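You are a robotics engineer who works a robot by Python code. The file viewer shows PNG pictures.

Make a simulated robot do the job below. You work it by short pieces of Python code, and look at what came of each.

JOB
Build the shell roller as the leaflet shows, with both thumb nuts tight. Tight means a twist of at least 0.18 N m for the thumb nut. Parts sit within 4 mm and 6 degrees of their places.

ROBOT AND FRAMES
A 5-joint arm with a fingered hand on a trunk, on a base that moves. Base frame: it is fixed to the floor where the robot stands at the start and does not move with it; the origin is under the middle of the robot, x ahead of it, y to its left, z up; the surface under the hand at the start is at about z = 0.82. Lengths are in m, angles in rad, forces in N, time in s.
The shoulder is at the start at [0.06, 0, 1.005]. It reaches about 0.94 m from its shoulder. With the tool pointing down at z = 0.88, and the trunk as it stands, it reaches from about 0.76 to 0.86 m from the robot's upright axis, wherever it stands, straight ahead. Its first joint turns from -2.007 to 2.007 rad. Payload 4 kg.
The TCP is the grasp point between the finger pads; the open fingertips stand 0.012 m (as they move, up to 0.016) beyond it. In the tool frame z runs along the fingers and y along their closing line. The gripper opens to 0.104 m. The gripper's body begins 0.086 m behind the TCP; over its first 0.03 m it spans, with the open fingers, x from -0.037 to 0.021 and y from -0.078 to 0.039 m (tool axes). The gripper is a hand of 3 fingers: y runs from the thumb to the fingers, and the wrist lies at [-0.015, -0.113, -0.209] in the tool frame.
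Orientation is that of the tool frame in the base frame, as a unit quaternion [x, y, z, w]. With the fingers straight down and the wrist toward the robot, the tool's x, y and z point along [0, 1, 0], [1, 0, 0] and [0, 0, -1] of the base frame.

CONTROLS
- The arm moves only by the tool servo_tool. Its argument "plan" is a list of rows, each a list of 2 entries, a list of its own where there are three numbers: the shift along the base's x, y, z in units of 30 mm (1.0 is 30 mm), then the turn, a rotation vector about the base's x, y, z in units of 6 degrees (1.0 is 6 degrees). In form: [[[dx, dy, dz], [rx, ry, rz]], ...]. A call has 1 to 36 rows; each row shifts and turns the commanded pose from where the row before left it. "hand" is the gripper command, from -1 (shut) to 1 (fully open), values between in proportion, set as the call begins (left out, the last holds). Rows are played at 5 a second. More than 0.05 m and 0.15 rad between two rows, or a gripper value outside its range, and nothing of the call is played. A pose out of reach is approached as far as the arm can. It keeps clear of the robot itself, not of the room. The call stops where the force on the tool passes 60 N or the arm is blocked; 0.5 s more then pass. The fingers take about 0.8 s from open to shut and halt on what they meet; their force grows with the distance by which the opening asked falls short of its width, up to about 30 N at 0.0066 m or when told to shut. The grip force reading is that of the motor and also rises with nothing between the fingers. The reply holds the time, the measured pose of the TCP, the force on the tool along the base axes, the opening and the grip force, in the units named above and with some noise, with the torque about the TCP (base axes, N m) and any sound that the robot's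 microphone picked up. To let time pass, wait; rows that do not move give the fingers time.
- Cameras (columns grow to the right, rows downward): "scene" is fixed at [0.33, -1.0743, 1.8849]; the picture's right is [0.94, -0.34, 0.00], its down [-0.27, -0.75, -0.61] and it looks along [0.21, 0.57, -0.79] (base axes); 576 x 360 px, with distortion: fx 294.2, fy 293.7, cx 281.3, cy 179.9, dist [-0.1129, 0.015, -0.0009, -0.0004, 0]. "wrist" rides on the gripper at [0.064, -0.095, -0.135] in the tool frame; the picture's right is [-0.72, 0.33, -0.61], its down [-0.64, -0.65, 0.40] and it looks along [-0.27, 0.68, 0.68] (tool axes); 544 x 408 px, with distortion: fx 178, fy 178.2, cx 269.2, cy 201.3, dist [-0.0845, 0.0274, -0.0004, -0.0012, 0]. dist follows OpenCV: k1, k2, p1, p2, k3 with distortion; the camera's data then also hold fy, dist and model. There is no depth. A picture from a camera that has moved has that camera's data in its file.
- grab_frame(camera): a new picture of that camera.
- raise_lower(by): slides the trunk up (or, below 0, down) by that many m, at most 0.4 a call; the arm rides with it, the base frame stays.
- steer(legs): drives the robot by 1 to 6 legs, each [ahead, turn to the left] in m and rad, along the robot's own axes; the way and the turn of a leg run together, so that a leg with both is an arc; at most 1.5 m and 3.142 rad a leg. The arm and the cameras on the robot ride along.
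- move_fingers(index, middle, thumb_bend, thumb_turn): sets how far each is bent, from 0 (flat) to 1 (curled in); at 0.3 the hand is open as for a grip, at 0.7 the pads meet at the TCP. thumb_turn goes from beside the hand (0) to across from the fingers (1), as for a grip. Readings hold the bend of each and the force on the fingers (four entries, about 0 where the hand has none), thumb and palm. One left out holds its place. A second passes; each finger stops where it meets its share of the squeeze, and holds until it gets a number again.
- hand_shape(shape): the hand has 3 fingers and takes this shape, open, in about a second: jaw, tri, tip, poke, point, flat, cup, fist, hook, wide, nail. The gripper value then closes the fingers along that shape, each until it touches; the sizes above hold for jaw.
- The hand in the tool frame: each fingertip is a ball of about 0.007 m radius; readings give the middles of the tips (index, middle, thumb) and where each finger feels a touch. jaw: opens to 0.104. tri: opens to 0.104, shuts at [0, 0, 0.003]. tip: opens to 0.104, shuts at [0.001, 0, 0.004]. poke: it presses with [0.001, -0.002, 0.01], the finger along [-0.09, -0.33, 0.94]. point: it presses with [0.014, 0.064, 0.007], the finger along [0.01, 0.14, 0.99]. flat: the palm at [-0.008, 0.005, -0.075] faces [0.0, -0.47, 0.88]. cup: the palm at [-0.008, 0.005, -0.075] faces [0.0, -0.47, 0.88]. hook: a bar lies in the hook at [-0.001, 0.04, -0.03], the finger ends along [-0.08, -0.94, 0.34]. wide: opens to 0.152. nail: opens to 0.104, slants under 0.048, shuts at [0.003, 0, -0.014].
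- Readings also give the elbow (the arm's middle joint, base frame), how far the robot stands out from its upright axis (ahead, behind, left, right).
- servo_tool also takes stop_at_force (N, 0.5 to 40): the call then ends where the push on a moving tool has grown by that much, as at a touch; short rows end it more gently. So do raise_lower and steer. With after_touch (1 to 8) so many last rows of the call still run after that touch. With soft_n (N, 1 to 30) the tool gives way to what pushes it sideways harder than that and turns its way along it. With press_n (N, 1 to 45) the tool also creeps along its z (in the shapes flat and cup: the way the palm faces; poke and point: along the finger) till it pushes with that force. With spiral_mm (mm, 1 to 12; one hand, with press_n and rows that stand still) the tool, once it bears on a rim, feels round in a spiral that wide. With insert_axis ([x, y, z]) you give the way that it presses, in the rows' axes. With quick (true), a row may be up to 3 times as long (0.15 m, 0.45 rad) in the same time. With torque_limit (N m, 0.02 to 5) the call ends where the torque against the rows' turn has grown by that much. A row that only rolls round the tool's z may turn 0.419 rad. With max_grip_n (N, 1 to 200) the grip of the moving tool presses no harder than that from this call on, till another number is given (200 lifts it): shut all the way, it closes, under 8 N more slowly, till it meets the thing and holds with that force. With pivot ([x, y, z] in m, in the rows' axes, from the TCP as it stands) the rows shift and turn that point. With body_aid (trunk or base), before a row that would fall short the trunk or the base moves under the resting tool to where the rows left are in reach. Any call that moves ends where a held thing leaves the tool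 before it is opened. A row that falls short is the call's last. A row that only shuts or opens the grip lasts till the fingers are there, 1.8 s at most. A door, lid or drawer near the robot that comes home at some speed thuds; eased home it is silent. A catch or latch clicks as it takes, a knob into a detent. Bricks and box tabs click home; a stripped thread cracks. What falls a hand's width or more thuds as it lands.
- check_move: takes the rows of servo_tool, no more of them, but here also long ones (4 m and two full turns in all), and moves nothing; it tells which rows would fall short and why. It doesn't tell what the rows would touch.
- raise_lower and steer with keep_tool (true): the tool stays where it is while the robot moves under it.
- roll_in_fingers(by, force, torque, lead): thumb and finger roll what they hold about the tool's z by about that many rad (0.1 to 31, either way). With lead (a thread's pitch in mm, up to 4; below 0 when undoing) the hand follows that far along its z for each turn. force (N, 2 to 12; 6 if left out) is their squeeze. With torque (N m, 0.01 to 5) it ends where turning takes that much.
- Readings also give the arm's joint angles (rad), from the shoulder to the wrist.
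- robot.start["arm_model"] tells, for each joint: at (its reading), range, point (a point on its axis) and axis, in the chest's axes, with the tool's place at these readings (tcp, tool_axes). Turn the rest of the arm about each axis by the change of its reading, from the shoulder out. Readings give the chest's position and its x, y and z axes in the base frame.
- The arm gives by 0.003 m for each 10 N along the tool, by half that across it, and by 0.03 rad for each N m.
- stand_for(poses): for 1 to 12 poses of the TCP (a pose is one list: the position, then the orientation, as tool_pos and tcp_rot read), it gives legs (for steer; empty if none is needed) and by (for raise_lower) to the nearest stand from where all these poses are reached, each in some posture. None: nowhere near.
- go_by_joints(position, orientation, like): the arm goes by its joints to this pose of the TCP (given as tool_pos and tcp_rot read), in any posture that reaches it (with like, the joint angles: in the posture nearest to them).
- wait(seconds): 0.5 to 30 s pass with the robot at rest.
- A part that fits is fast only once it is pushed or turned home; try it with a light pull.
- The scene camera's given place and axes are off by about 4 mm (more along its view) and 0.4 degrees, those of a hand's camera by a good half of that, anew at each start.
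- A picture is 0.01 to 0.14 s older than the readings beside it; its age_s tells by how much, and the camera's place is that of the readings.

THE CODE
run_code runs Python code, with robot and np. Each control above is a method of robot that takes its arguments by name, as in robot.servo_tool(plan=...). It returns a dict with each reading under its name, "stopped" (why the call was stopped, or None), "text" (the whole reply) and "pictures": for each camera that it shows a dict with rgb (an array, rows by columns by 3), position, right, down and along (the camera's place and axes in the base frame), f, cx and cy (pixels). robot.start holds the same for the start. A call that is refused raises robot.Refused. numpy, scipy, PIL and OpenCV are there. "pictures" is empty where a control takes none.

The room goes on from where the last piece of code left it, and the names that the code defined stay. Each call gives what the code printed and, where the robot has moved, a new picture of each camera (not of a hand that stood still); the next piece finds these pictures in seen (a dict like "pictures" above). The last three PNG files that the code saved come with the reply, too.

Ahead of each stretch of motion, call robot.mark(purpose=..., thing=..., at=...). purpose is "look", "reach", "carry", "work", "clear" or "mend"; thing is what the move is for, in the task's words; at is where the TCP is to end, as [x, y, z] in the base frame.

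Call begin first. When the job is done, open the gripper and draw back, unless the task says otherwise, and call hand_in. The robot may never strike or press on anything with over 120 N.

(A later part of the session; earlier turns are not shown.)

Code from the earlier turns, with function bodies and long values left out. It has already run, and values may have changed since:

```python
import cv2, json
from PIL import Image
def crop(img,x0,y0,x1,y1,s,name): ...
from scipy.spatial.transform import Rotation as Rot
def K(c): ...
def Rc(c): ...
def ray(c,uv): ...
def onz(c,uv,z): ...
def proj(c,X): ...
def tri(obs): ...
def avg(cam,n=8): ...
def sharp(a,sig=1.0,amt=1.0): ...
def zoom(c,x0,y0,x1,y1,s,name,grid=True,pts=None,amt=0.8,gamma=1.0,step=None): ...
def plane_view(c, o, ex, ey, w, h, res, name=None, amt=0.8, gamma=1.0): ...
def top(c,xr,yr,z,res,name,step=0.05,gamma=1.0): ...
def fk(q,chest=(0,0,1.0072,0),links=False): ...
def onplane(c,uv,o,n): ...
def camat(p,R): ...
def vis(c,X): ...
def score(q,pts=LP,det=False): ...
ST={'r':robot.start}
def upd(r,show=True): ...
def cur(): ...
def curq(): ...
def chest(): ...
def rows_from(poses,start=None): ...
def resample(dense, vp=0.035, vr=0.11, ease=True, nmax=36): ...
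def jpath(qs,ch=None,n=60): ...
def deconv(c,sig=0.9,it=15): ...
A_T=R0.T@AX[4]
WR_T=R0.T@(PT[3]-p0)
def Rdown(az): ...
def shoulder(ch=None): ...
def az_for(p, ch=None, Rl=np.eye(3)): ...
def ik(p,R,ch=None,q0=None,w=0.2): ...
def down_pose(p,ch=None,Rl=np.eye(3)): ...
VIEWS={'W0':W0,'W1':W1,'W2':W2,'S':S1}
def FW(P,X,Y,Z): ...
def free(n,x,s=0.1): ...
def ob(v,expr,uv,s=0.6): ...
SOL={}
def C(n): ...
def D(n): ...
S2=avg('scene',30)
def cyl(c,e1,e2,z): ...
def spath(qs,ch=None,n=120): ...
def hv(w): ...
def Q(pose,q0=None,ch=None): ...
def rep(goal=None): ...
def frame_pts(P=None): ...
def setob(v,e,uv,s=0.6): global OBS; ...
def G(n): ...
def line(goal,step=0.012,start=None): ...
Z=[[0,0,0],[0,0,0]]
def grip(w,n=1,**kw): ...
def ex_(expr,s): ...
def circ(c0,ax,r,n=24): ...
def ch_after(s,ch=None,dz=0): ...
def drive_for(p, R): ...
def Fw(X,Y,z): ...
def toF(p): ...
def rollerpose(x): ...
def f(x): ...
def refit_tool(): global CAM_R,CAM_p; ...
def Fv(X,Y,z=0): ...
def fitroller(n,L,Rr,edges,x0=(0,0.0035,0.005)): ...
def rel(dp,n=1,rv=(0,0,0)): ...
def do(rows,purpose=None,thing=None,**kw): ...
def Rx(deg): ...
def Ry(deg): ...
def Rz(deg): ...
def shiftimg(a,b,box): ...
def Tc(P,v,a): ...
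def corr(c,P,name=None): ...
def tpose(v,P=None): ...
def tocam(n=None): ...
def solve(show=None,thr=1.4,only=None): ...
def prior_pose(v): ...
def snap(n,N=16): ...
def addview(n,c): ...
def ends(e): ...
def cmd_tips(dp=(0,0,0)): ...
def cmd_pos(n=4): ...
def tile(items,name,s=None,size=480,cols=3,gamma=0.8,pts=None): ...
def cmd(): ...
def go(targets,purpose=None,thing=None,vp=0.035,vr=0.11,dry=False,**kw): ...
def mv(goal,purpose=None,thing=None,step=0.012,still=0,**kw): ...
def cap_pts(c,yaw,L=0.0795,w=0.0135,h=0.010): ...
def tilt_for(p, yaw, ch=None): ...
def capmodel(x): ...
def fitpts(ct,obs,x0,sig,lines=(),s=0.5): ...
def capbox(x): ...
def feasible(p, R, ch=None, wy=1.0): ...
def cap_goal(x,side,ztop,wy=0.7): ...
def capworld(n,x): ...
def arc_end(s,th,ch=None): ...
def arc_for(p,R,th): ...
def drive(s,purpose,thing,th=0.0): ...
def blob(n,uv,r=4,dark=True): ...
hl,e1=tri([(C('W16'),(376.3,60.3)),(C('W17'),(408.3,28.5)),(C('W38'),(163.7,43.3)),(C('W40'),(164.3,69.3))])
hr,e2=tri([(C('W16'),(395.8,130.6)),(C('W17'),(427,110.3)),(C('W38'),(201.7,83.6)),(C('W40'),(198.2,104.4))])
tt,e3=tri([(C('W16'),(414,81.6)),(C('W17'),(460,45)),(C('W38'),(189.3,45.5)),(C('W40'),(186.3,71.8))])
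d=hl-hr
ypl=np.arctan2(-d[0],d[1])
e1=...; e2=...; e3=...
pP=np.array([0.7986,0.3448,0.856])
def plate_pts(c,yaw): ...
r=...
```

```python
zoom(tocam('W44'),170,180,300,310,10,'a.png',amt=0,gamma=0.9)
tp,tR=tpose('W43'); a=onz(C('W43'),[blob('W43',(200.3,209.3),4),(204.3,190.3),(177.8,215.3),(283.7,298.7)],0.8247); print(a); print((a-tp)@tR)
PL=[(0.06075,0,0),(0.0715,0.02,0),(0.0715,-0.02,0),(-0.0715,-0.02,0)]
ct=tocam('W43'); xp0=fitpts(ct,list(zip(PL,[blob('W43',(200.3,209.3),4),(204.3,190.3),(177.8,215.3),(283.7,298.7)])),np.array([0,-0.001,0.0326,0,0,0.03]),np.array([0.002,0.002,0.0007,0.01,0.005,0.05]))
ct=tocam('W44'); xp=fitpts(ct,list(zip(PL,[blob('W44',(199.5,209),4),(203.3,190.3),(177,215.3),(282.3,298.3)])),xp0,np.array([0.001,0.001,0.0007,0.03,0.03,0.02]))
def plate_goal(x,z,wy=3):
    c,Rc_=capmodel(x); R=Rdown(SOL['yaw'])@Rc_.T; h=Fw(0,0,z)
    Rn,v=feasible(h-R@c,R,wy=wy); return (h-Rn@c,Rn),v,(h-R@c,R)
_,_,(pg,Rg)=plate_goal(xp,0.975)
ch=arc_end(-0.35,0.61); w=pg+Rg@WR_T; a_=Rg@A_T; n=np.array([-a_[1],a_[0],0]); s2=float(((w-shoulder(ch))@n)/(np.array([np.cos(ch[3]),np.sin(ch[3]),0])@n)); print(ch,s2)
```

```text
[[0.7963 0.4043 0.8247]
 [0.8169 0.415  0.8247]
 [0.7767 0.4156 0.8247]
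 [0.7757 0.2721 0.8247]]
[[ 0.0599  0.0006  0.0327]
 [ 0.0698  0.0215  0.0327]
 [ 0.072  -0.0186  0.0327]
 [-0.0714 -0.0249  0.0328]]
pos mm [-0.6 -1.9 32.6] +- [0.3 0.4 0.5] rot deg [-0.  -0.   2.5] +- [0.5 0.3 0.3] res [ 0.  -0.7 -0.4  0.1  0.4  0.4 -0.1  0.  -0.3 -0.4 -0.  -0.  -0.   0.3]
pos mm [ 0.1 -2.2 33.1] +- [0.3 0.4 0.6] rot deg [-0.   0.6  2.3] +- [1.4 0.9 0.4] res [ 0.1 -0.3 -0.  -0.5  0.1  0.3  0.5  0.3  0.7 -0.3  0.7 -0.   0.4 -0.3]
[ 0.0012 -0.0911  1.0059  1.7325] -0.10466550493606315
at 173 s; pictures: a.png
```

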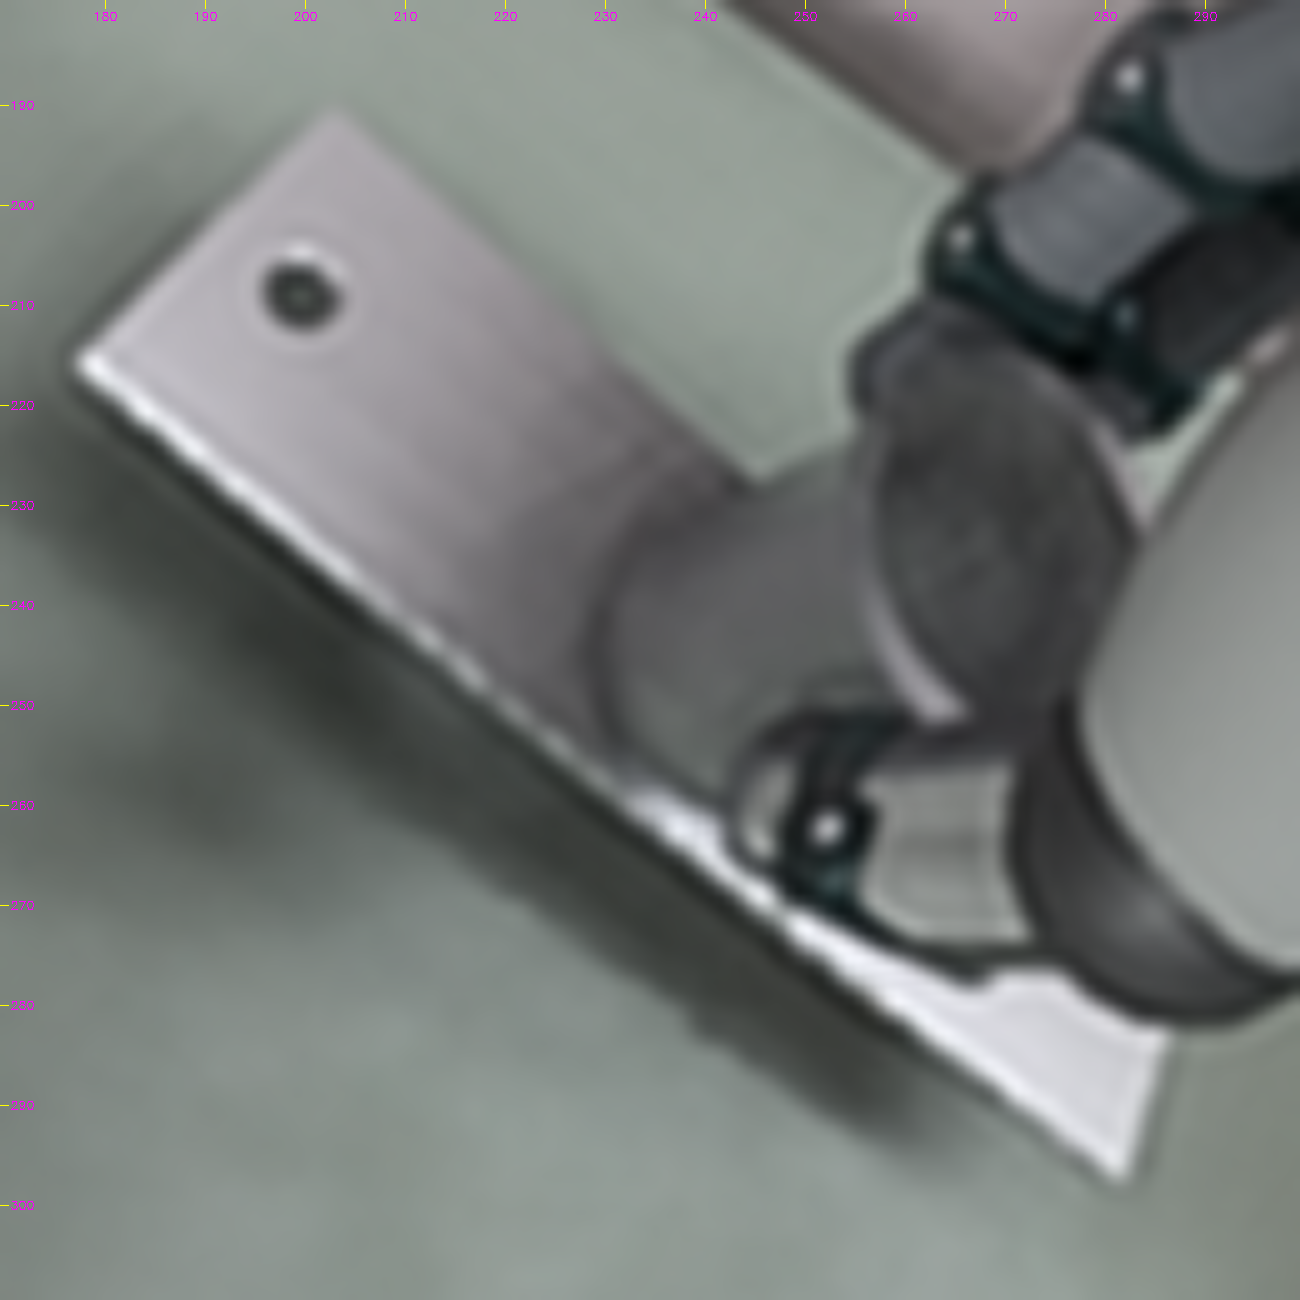

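```python
go([down_pose([0.77,0.345,0.95]),down_pose([0.63,0.26,1.02]),down_pose([0.52,0.12,1.03])],'carry','feed plate',vp=0.035)
robot.mark(purpose='carry',thing='feed plate',at=[0.49,-0.03,1.03])
r=upd(robot.steer(legs=[[-0.35,0.60],[s2,0]]),False); rep(); print(chest())
g,v,_=plate_goal(xp,0.972); print('off by deg',v,'drive left',drive_for(pg,Rg))
snap('W45')
```

```text
t 176.6 stop=None p=[0.5207 0.1197 1.0315] F=[0.5, 0.1, -2.7] T=[-0.01, -0.04, -0.03] w=0.0270 g=15.1 err mm [ 0.7 -0.3  1.5] deg [ 0.2 -0.3 -0.2]
   > touch: [[0.0079, 0.0153, 0.0037], [-0.0073, 0.0155, 0.0046], [-0.001, -0.0188, 0.0034]]
t 180.0 stop=None p=[ 0.4754 -0.0414  1.0306] F=[0.0, 1.0, -1.2] T=[-0.01, 0.02, 0.0] w=0.0280 g=14.9
   > touch: [[0.0069, 0.0155, 0.0042], [-0.0078, 0.0161, 0.0033], [-0.0005, -0.0202, 0.003]]
[ 0.0117 -0.1936  1.007   1.7091]
off by deg [-0.1247 -0.0168 -0.0096] drive left -0.0016494196681541302
at 180 s; pictures: scene, wrist
```

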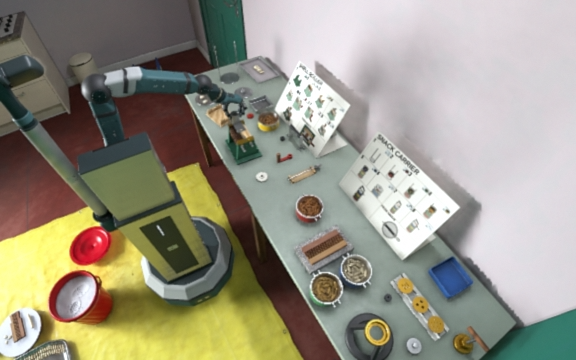

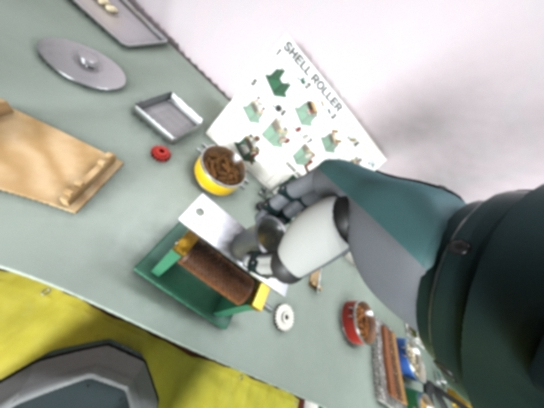

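```python
g,v,_=plate_goal(xp,0.972)
go([(g[0]+[0,0,0.012],g[1]),g],'carry','feed plate',vp=0.012)
snap('W46',24); ct=tocam('W46')
def platebox(x):
    c,R=capmodel(x); return c+np.array(PL+[(-0.06075,0,0)])@R.T
zoom(D('W46'),130,170,310,330,8,'a.png',amt=0,gamma=0.9,pts=np.r_[proj(ct,platebox(xp)),proj(C('W46'),frame_pts())])
```

```text
t 181.2 stop=None p=[ 0.4884 -0.0544  1.0043] F=[-0.6, -0.4, -1.2] T=[-0.02, 0.03, 0.0] w=0.0278 g=15.0 err mm [-0.5 -0.3 -0.8] deg [0.1 0.  0. ]
   > touch: [[0.0072, 0.0147, 0.0045], [-0.0078, 0.016, 0.004], [-0.0007, -0.0205, 0.0026]]
at 181 s; pictures: scene, wrist, a.png
```

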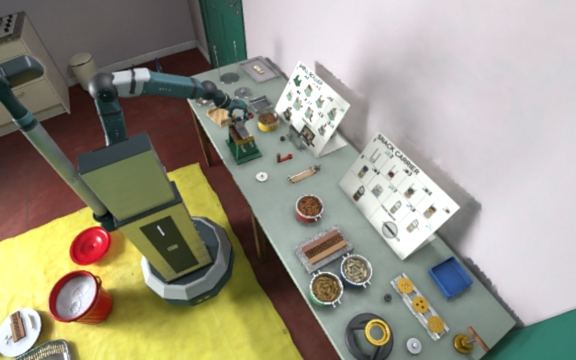

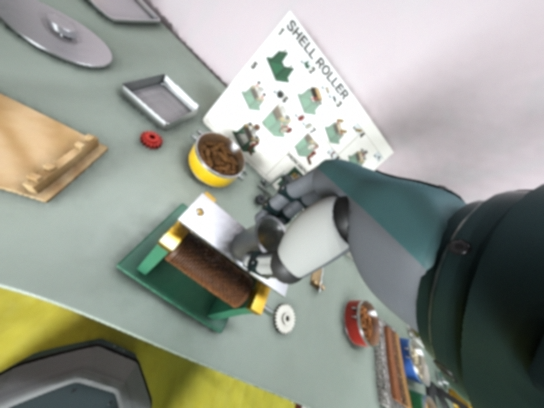

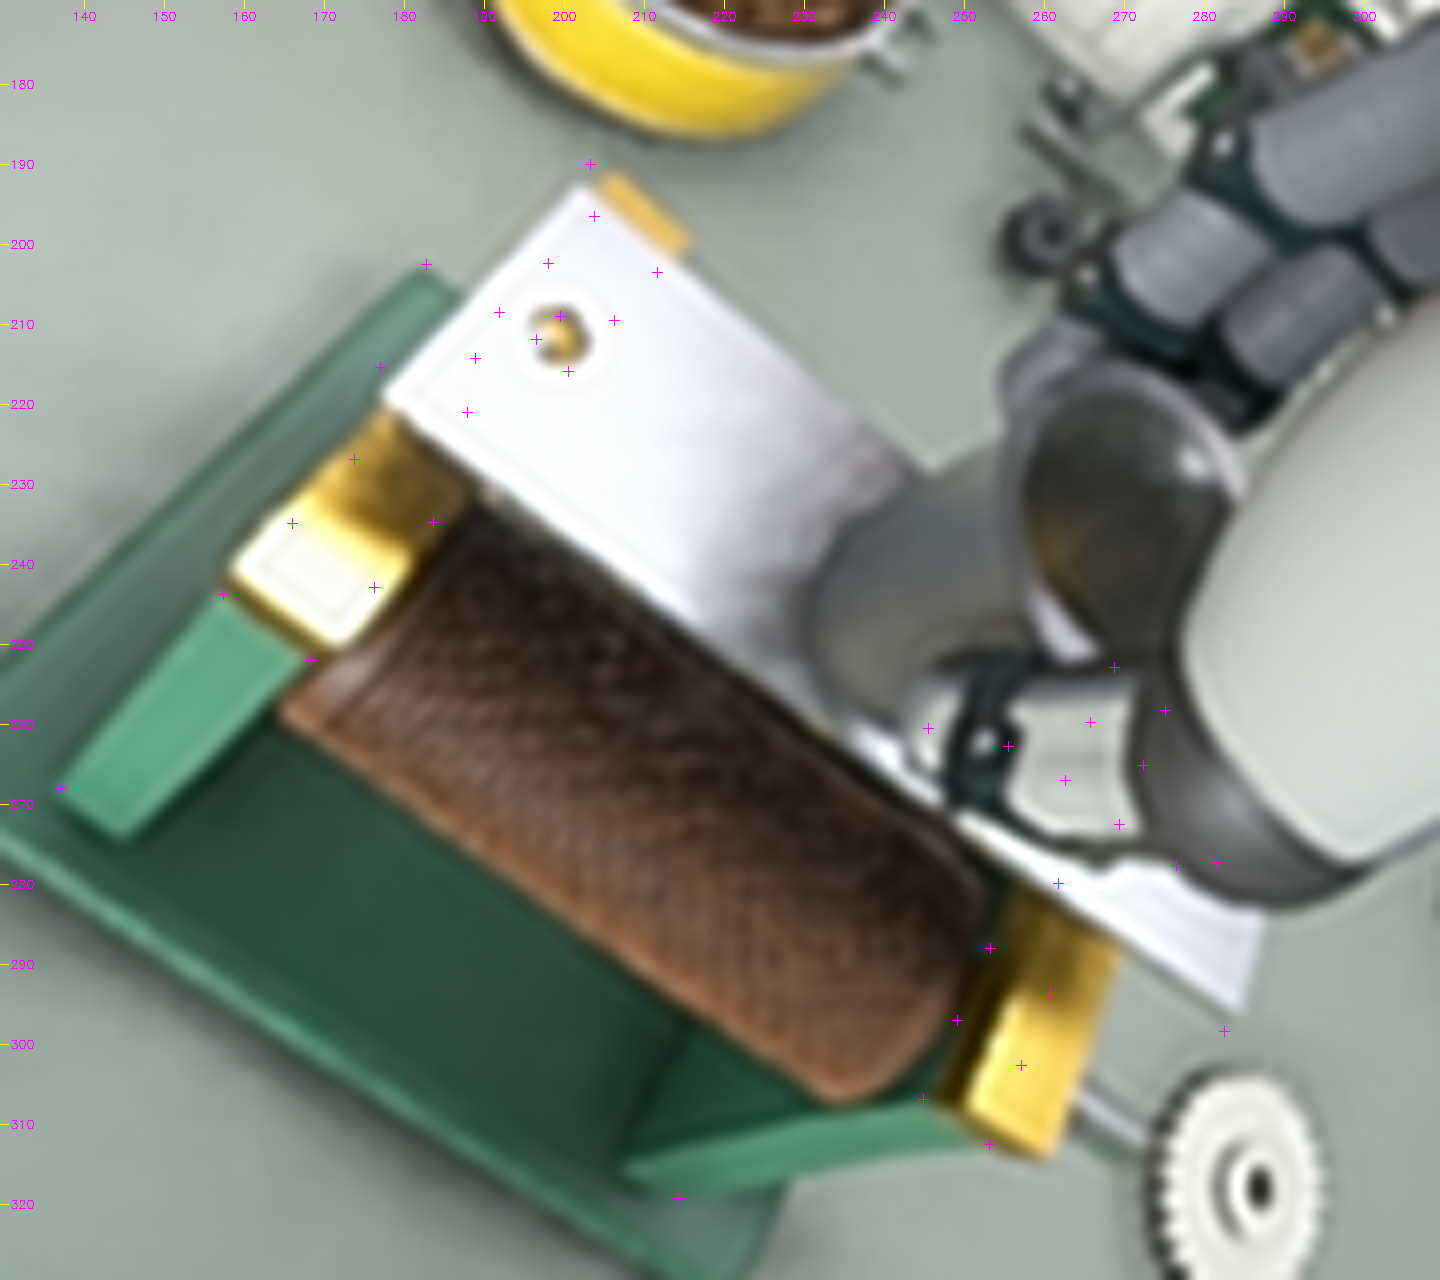

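```python
for e,uv in [('F(Lx,Ly,tb)',(182.7,202.8)),('F(-Xt,Yo,H)',(156.8,243.5)),('F(-Xt,Yi,H)',(167.8,251.7)),('F(-Xb,Yo,tb)',(136.5,268)),('F(-Xb,Yi,tb)',(144.7,274.5)),('F(-Xb,-Yi,tb)',(206.8,315.3)),('F(-Xt,-Yi,H)',(244.8,307)),('G("n1")',(260.6,198.3)),('G("wg")',(286.7,317.8))]: setob('W46',e,uv)
solve(only=['W46'])
tt_obs=[]
xp2=fitpts(ct,list(zip(PL,[(199.3,211.1),(202,192.2),(176.8,219),(284.7,296.5)])),xp,np.array([0.001,0.001,0.001,0.03,0.03,0.05]))
def plateworld(n,x):
    tp,tR=tpose(n); c,R=capmodel(x); return toF(tp+(c+np.array([[0.06075,0,0],[-0.06075,0,0]])@R.T)@tR.T)
print(plateworld('W46',xp2))
g,v,_=plate_goal(xp2,0.968,wy=1.5); print(v,drive_for(*_))
c,R=capmodel(xp2)
pts=np.r_[platebox(xp2),c+circ([0,0,-0.046],[0,0,1],0.0205,24)@R.T,c+circ([0,0,0],[0,0,1],0.0165,24)@R.T]
zoom(ct,170,180,300,310,10,'a.png',amt=0,gamma=1.0,pts=proj(ct,pts))
```

```text
rms 0.29 extra [-1.2  0.1 -0.2  0.5 -1.  -1. ]
W46x=0.0003(0.3), W46rx=-0.0003(1.3), W46y=-0.0004(0.3), W46ry=-0.0005(1.3), W46z=-0.0000(0.5), W46rz=-0.0002(1.3)
pos mm [-1.1 -1.9 33.2] +- [0.3 0.5 0.7] rot deg [0.1 0.3 0. ] +- [1.4 0.9 0.5] res [-0.5  0.4 -0.  -0.6  0.  -0.3  0.   0.2 -1.2  0.3  0.1  0.1 -0.2 -0.8]
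[[-0.0022  0.059   0.9702]
 [ 0.0025 -0.0624  0.971 ]]
[0.9858 0.1357 0.3071] 0.014933248305369837
at 181 s; pictures: a.png
```

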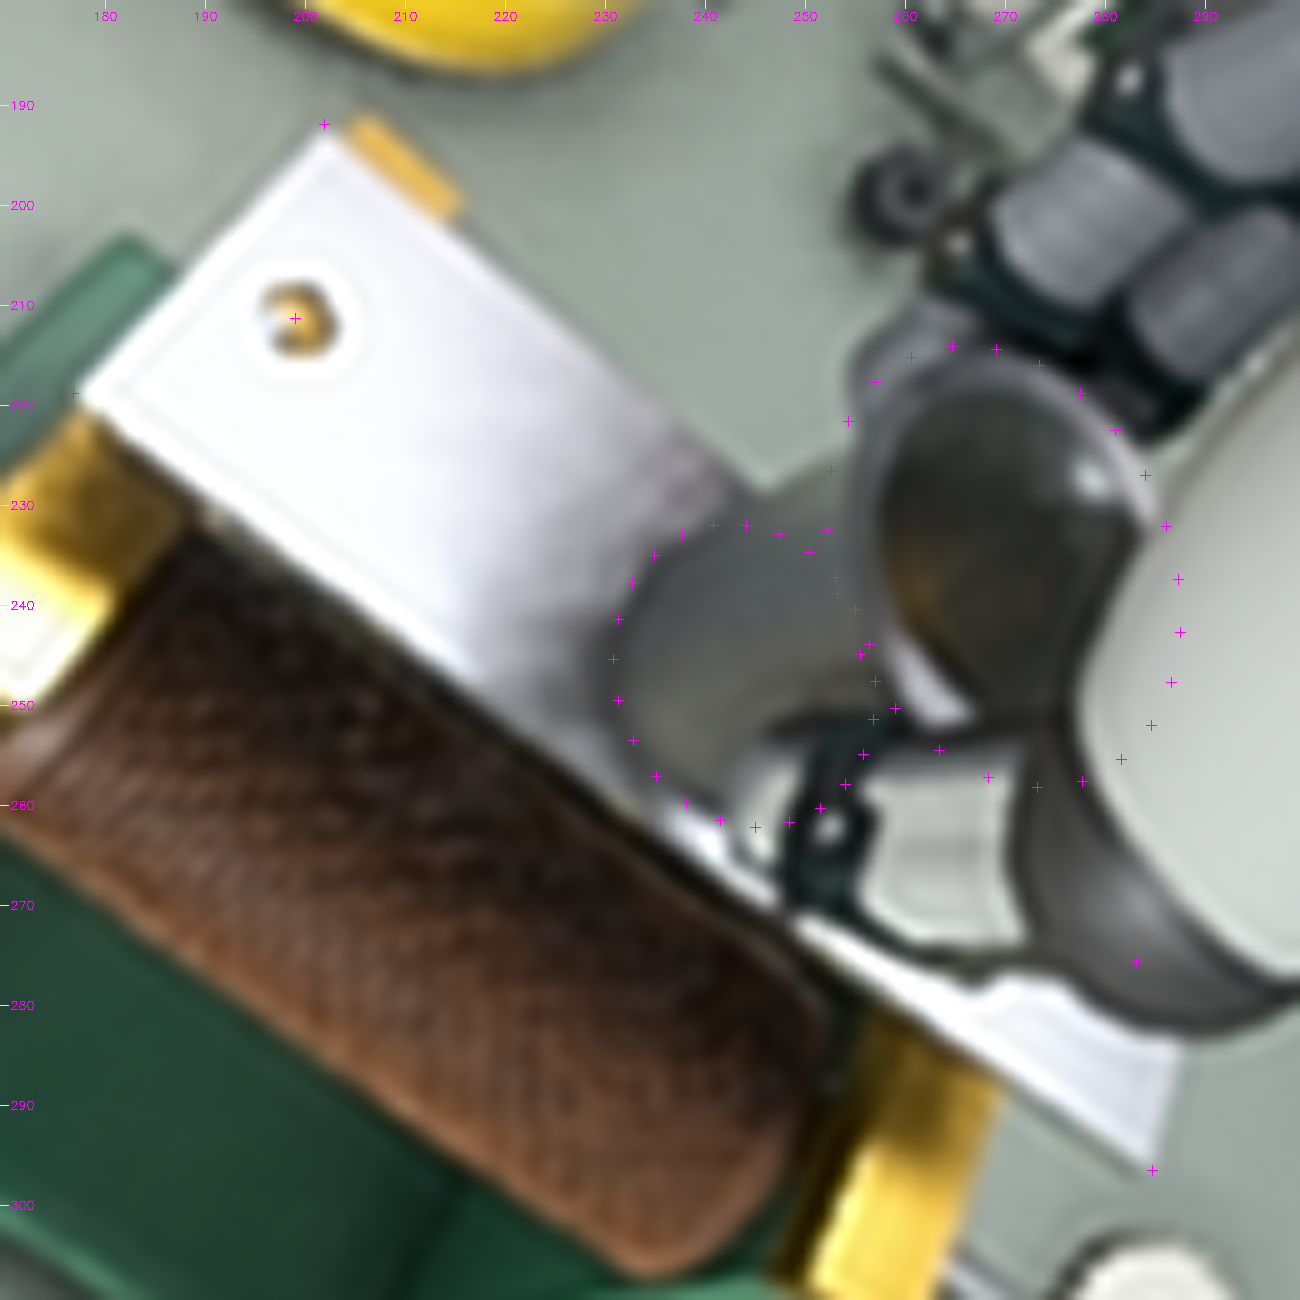

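```python
tp,tR=tpose('W46'); off=cur()[0]-tp; print('meas-true',off,'cmd-true',cmd_pos()-tp)
g,v,_=plate_goal(xp2,0.9675,wy=5); print(v)
r=mv(g,'carry','feed plate',step=0.002,still=1)
p,R=cur(); c,Rr=capmodel(xp2); hw=toF(p+(c+np.array([[0.06075,0,0],[-0.06075,0,0]])@Rr.T)@R.T); print(hw)
err=-hw[:,:2].mean(0); print(err)
r=do(rel(Fv(err[0]*0.6,err[1]*0.6,-0.001))+rel([0,0,-0.026],10)+[Z],'carry','feed plate',stop_at_force=3.5)
p,R=cur(); print(toF(p+(c+np.array([[0.06075,0,0],[-0.06075,0,0]])@Rr.T)@R.T))
snap('W47',24); zoom(D('W47'),150,170,310,320,9,'a.png',amt=0,gamma=1.0,pts=np.r_[proj(ct,platebox(xp2)),proj(C('W47'),[Fw(0,0.0608,0.9613)])])
```

```text
meas-true [-0.0004  0.0003  0.0006] cmd-true [0.0002 0.0006 0.0014]
[1.1739 0.1654 0.0329]
t 182.2 stop=None p=[ 0.4885 -0.0547  1.    ] F=[0.4, 0.0, -1.8] T=[0.01, -0.01, 0.01] w=0.0278 g=15.3 err mm [-0.  -0.7 -0.7] deg [ 0.1 -0.2 -0.2]
   > touch: [[0.0069, 0.0149, 0.004], [-0.0086, 0.0157, 0.004], [-0.0009, -0.0201, 0.0032]]
[[ 0.0002  0.0601  0.9681]
 [-0.0001 -0.0614  0.9655]]
[-0.      0.0007]
t 184.8 stop=stopped in row 10: the force on the tool changed by as much as was asked; the commanded pose now lies on the row's line, as far along as the tool got p=[ 0.4889 -0.0544  0.9809] F=[0.3, 0.0, -2.0] T=[-0.03, -0.03, -0.01] w=0.0284 g=14.7
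   > touch: [[0.007, 0.0137, 0.0043], [-0.0087, 0.0141, 0.0032], [-0.001, -0.0197, 0.0025]]
   > stopped in row 10: the force on the tool changed by as much as was asked; the commanded pose now lies on the row's line, as far along as the tool got
   F-frame [0.0022 0.0001 0.9809] tips [[0.0078, 0.0196, 0.0043], [-0.0096, 0.0206, 0.0043], [-0.0006, -0.0248, 0.0026]] [7.7, 7.6, 0.0, 0.0, 14.0, 0.0]
[[ 0.0004  0.0603  0.9489]
 [ 0.0004 -0.0612  0.9465]]
at 185 s; pictures: scene, wrist, a.png
```

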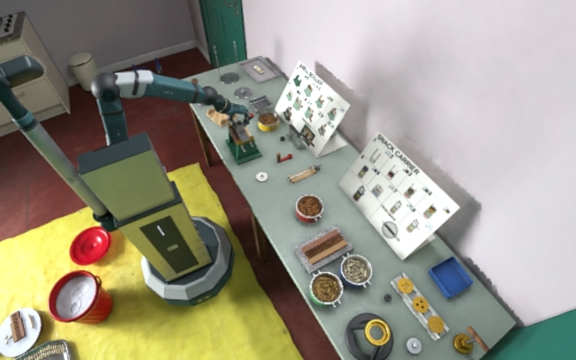

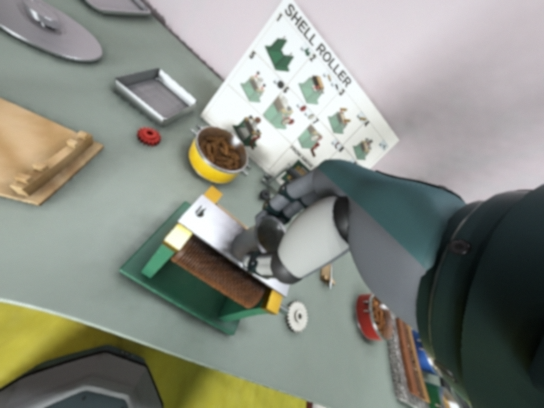

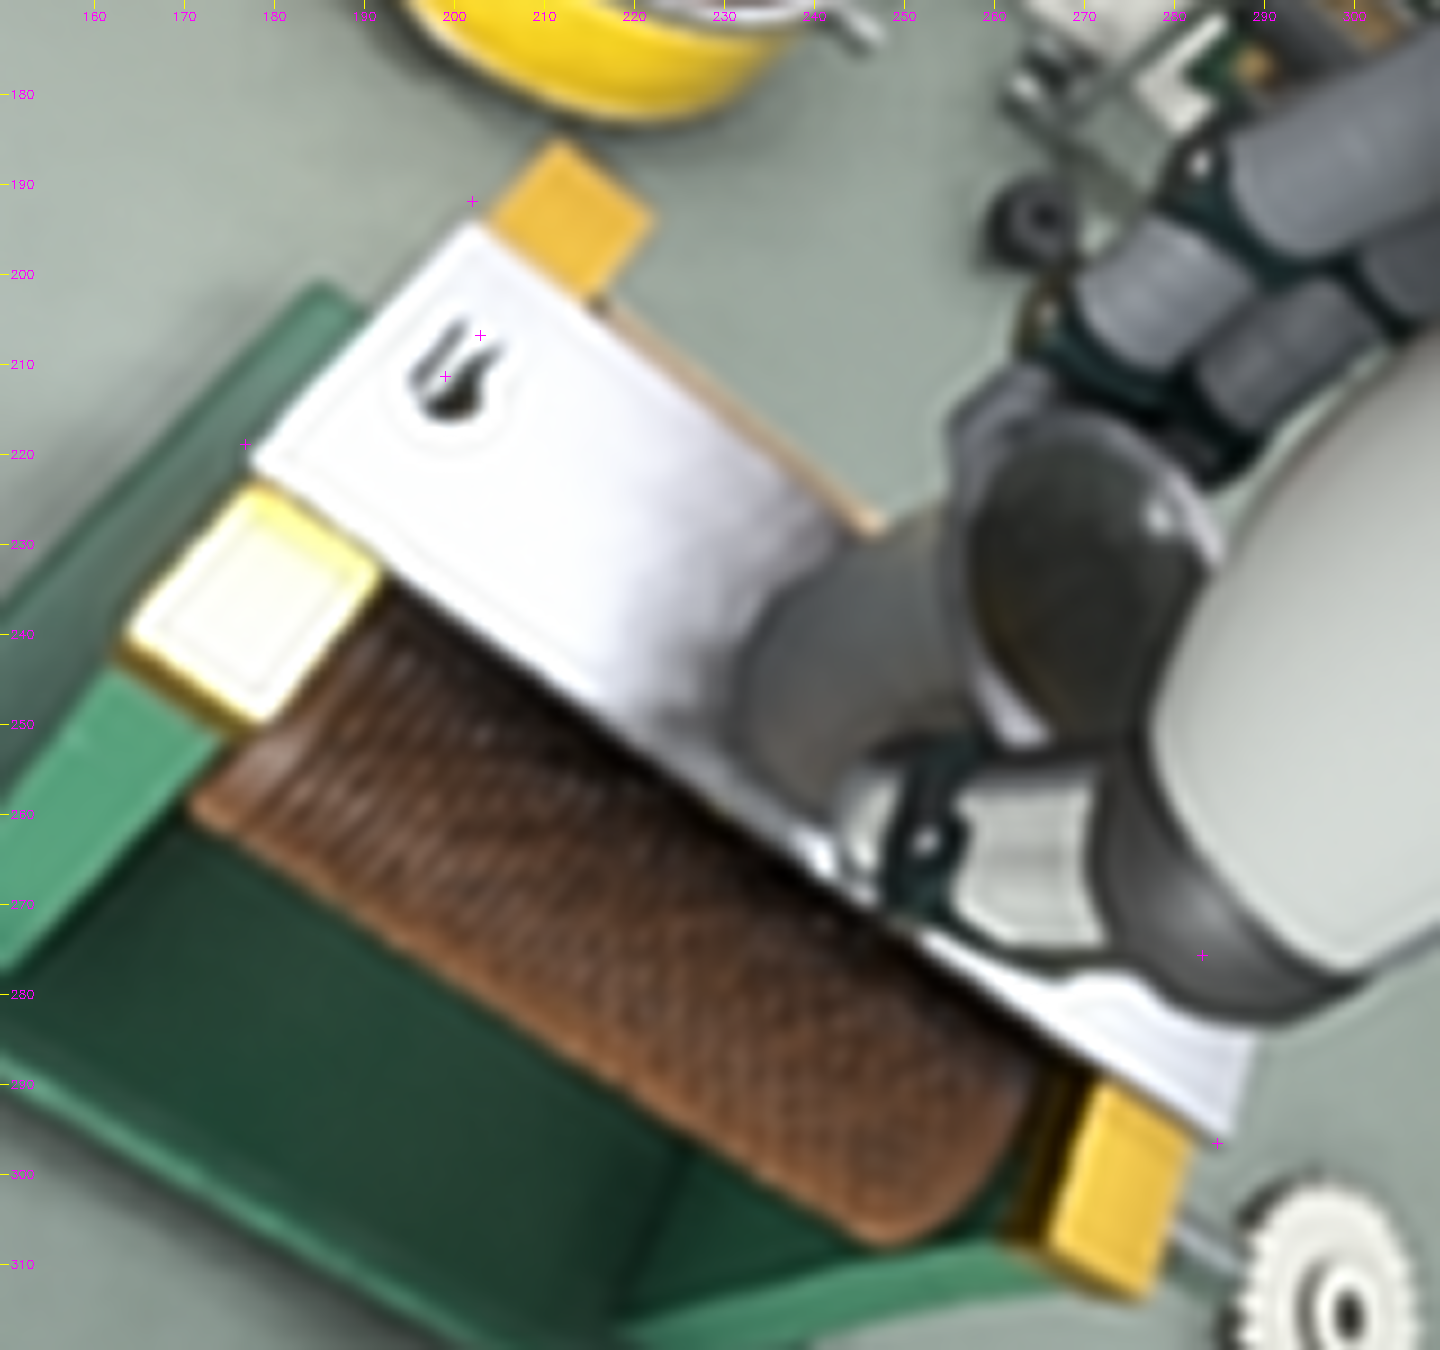

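```python
p,R=cur()
robot.mark(purpose='clear',thing='feed plate',at=list(map(float,p+[0,0,0.045])))
grip(0.062)
n1=G('n1')
go([(p+[0,0,0.04],R),down_pose([0.56,-0.055,1.02]),down_pose([0.66,-0.058,0.95]),down_pose(n1+[0,0,0.05])],'reach','thumb nut',vp=0.03)
r=upd(robot.hand_shape(shape='tip'),False)
snap('W48',30)
tile([('W48',n1,25),('W20',n1,15),('W48',Fw(0,0,0.95),110)],'a.png',pts=np.r_[[n1],circ(n1,[0,0,1],0.011,12)])
```

```text
t 186.0 stop=None p=[ 0.489  -0.0543  0.9809] F=[0.0, 0.6, -0.4] T=[0.02, 0.03, 0.04] w=0.0621 g=0.1
   > mean force: [0.16, 0.07, -0.5]
[[0.0093, 0.0382, 0.0036], [-0.0087, 0.0384, 0.0043], [-0.0011, -0.0403, 0.0022]] [0.0, 0.0, 0.0, 0.0, 0.0, 0.0]
t 189.0 stop=None p=[ 0.6931 -0.0573  0.8861] F=[-0.4, 0.6, 0.5] T=[0.0, 0.01, -0.01] w=0.0620 g=0.1 err mm [0.7 2.2 2.1] deg [0.  0.  0.2]
at 200 s; pictures: scene, wrist, a.png
```

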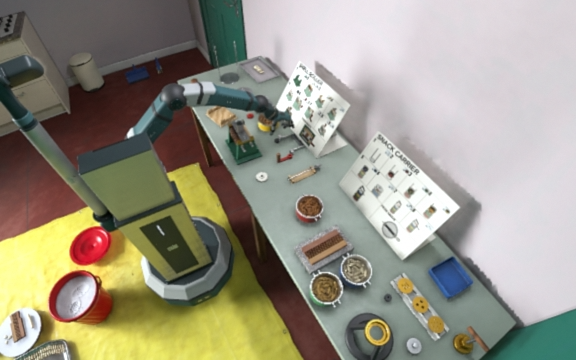

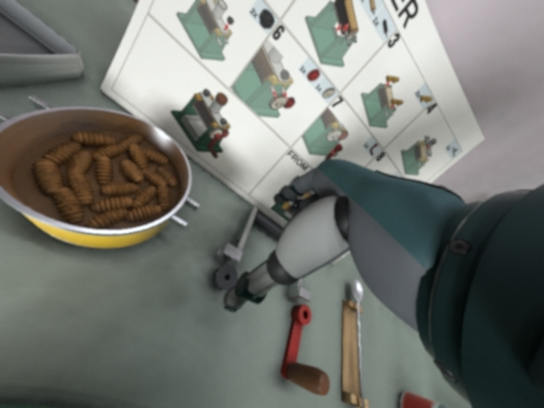

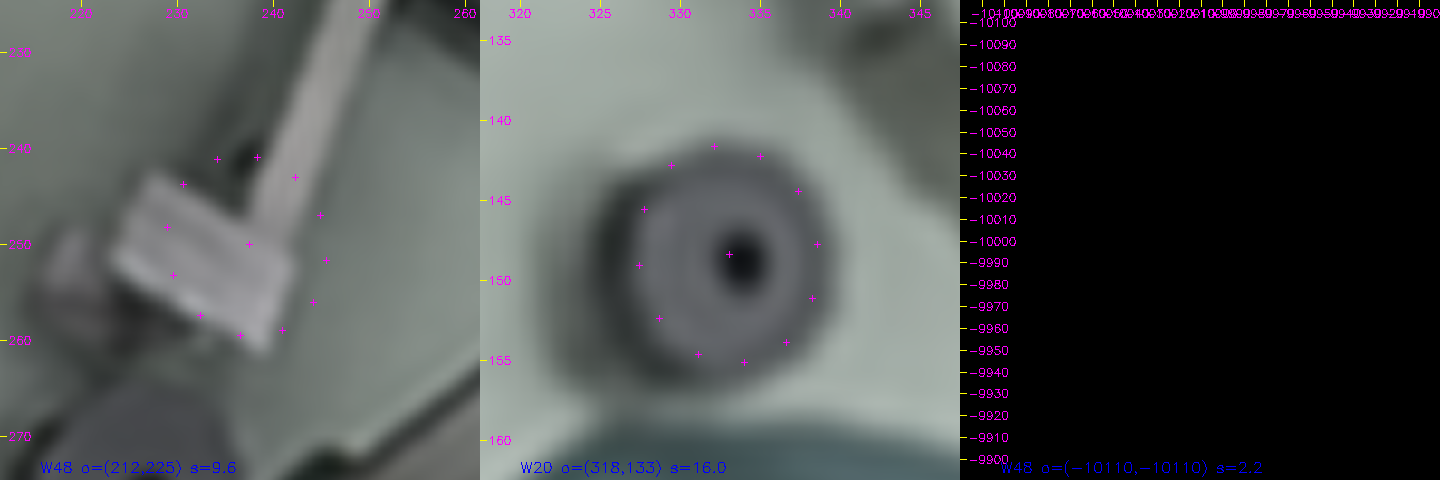

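```python
print(ST['r']['text'])
S6=avg('scene',30); VIEWS['S6']=S6
a=np.concatenate([cv2.resize(deconv(s,0.7,12)['rgbf'][105:175,255:325],None,fx=10,fy=10,interpolation=cv2.INTER_CUBIC) for s in (S2,S6)],1); Image.fromarray(np.clip(a,0,255).astype(np.uint8)).save('a.png')
zoom(D('W48'),170,150,380,350,6,'b.png',amt=0,gamma=0.7)
tile([(n,[0.755,-0.09,0.86],r_) for n,r_ in (('W0',55),('W18',55),('W20',65),('W31',50),('W21',60),('W23',50))],'c.png')
```

```text
t: 190.1
tool_pos: [0.6933, -0.0573, 0.8859]
tcp_rot: [0.674, 0.738, 0.0, 0.0]
wrist_force: [0.5, -0.7, -0.1]
torque: [-0.01, 0.0, 0.01]
gripper_width: 0.0965
gripper_force: 0.0
shape: tip
bend: [0.31, 0.92, 0.3, 0.97]
finger forces: [0.0, 0.0, 0.0, 0.0, 0.1, 0.1]
fingertips: [[0.001, 0.058, 0.002], [-0.0092, -0.0026, -0.0446], [0.0, -0.0585, 0.0022]]
joint angles: [1.621, 0.726, 0.0, 1.36, 0.0, 0.412, -0.002]
elbow: [0.2555, -0.1134, 1.2355]
trunk travel left (down, up): [-0.518, 0.472]
robot x, y, heading: [0.0137, -0.1922, 1.711]
stands out: [0.286, 0.286, 0.326, 0.761]
chest position: [0.0118, -0.1937, 1.007]
chest axes: [[-0.1389, 0.9903, 0.0], [-0.9903, -0.1389, 0.0001], [0.0001, 0.0, 1.0]]
at 212 s; pictures: a.png, b.png, c.png
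```

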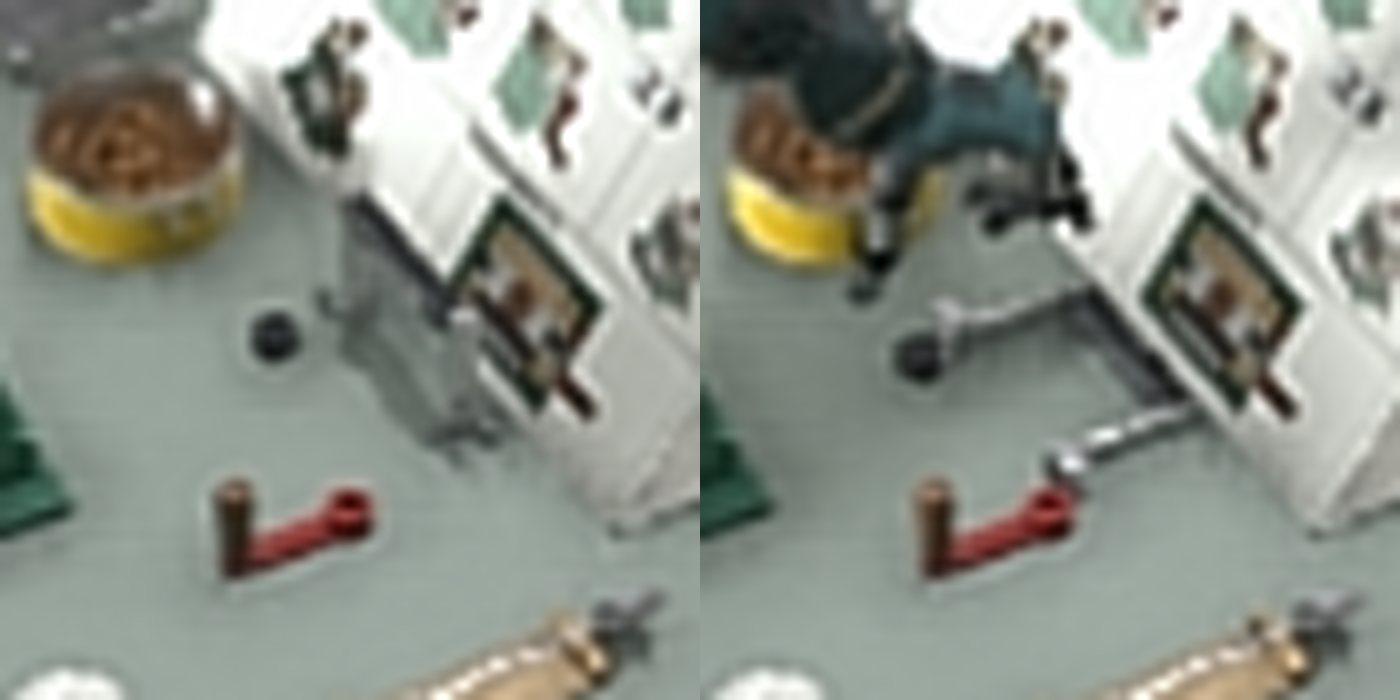

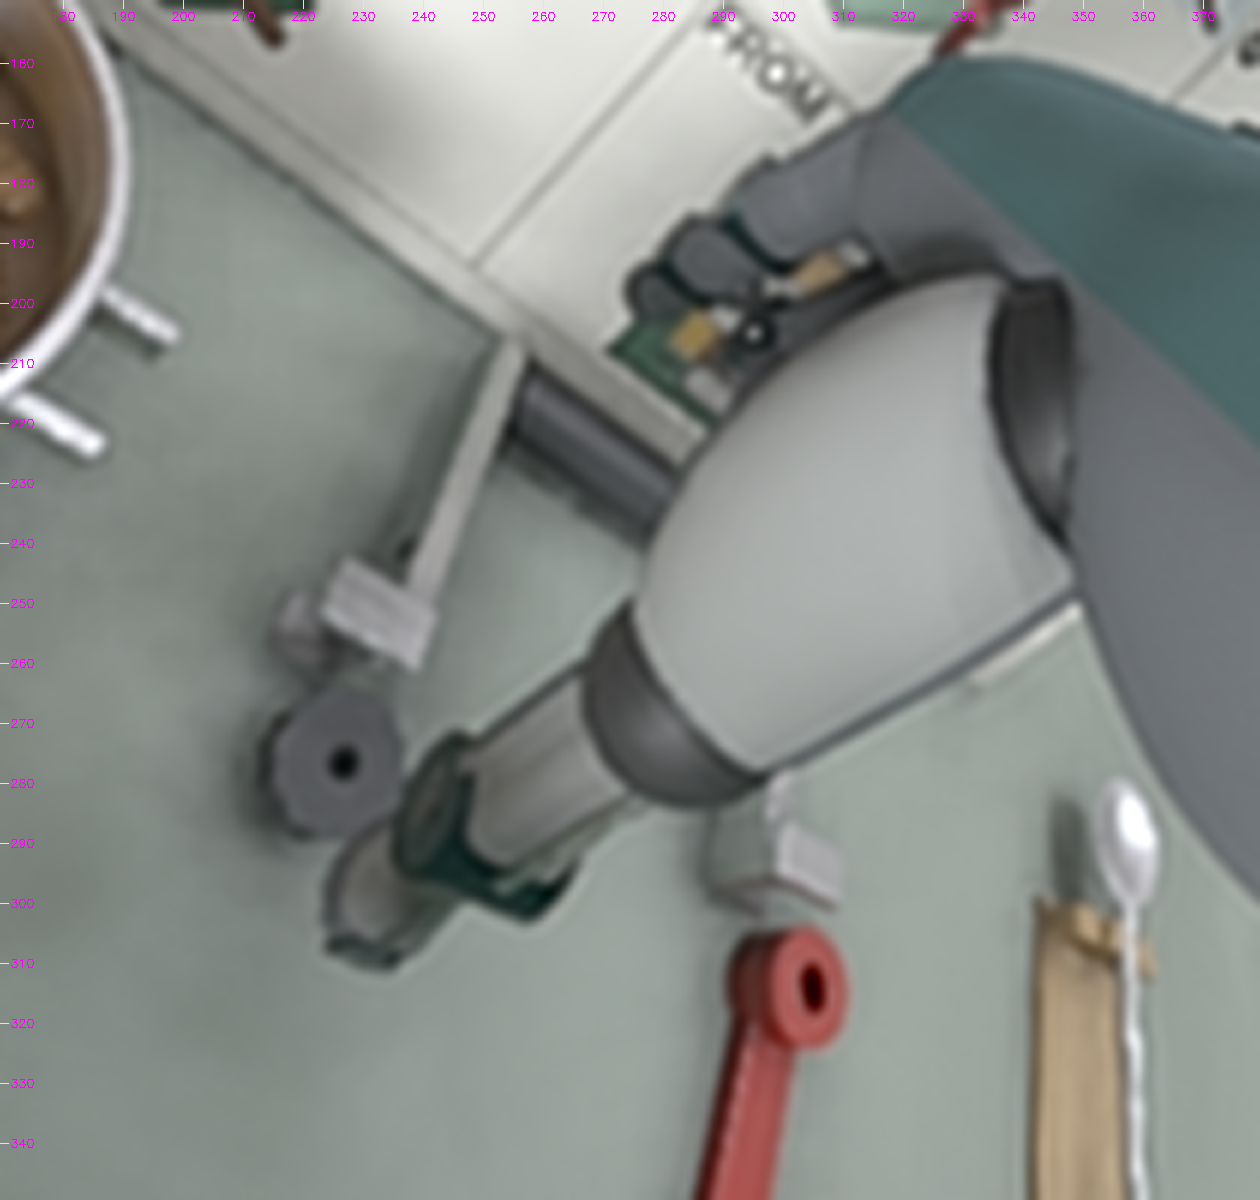

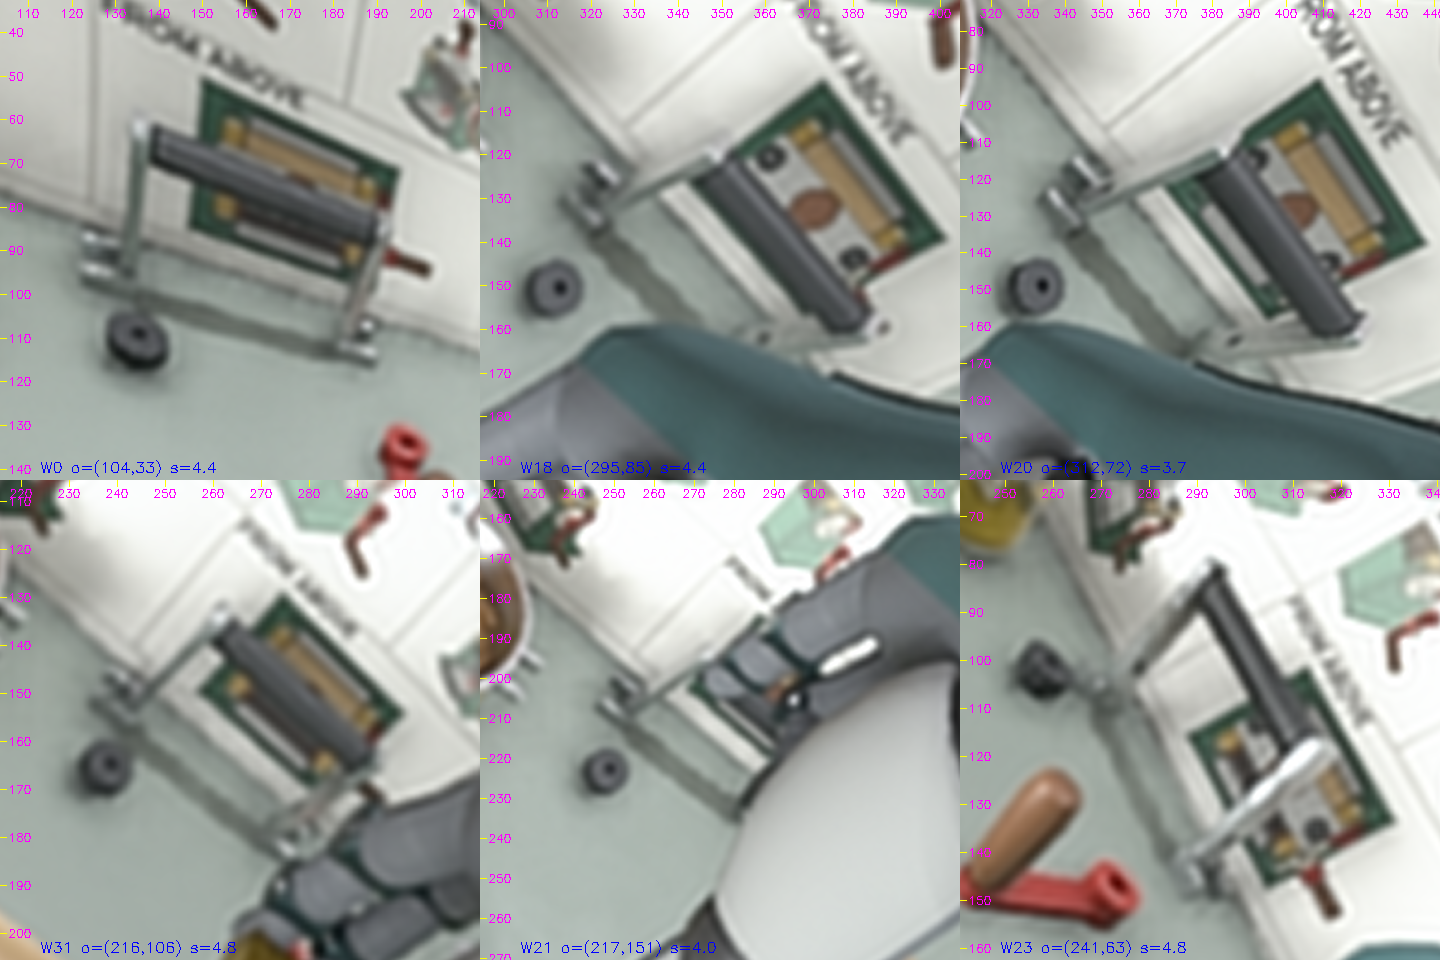

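```python
snap('W49',30)
c=C('W49')
nt=tri([(c,blob('W49',(226.8,276.5),3)),(C('S6'),(277.2,140.2))]); print('nut',nt,onz(c,blob('W49',(226.8,276.5),3),0.834))
top(D('W49'),(0.60,0.82),(-0.23,0.03),0.834,0.0002,'a.png',step=0.02,gamma=0.7)
print('bar L',tri([(C('W0'),(137,64)),(C('W18'),(347.5,123)),(C('W20'),(382,116)),(C('W31'),(261,136)),(C('W23'),(293,83))]))
print('bar R',tri([(C('W0'),(190.5,86)),(C('W18'),(381.5,158.5)),(C('W20'),(417.5,160)),(C('W23'),(313.5,118.5))]))
tile([(n,[0.745,-0.04,0.835],r_) for n,r_ in (('W0',20),('W18',18),('W20',20),('W31',18),('W32',18),('W23',18))],'b.png')
tile([(n,[0.765,-0.155,0.835],r_) for n,r_ in (('W0',18),('W18',18),('W22',30),('W31',18),('W24',18),('W23',18))],'c.png')
```

```text
nut (array([ 0.6637, -0.0674,  0.8304]), [array([ 0.8, -1. ]), array([-0.2,  0.1])]) [[ 0.6611 -0.066   0.834 ]]
bar L (array([ 0.735 , -0.052 ,  0.9001]), [array([1.2, 0.8]), array([ 0. , -0.5]), array([-1.5, -1.1]), array([1.2, 0.1]), array([-0.6, -0.4])])
bar R (array([ 0.7551, -0.1439,  0.9001]), [array([-0.2, -1.1]), array([-0.2,  0.6]), array([-1. ,  0.2]), array([0.1, 0.3])])
at 224 s; pictures: a.png, b.png, c.png
```

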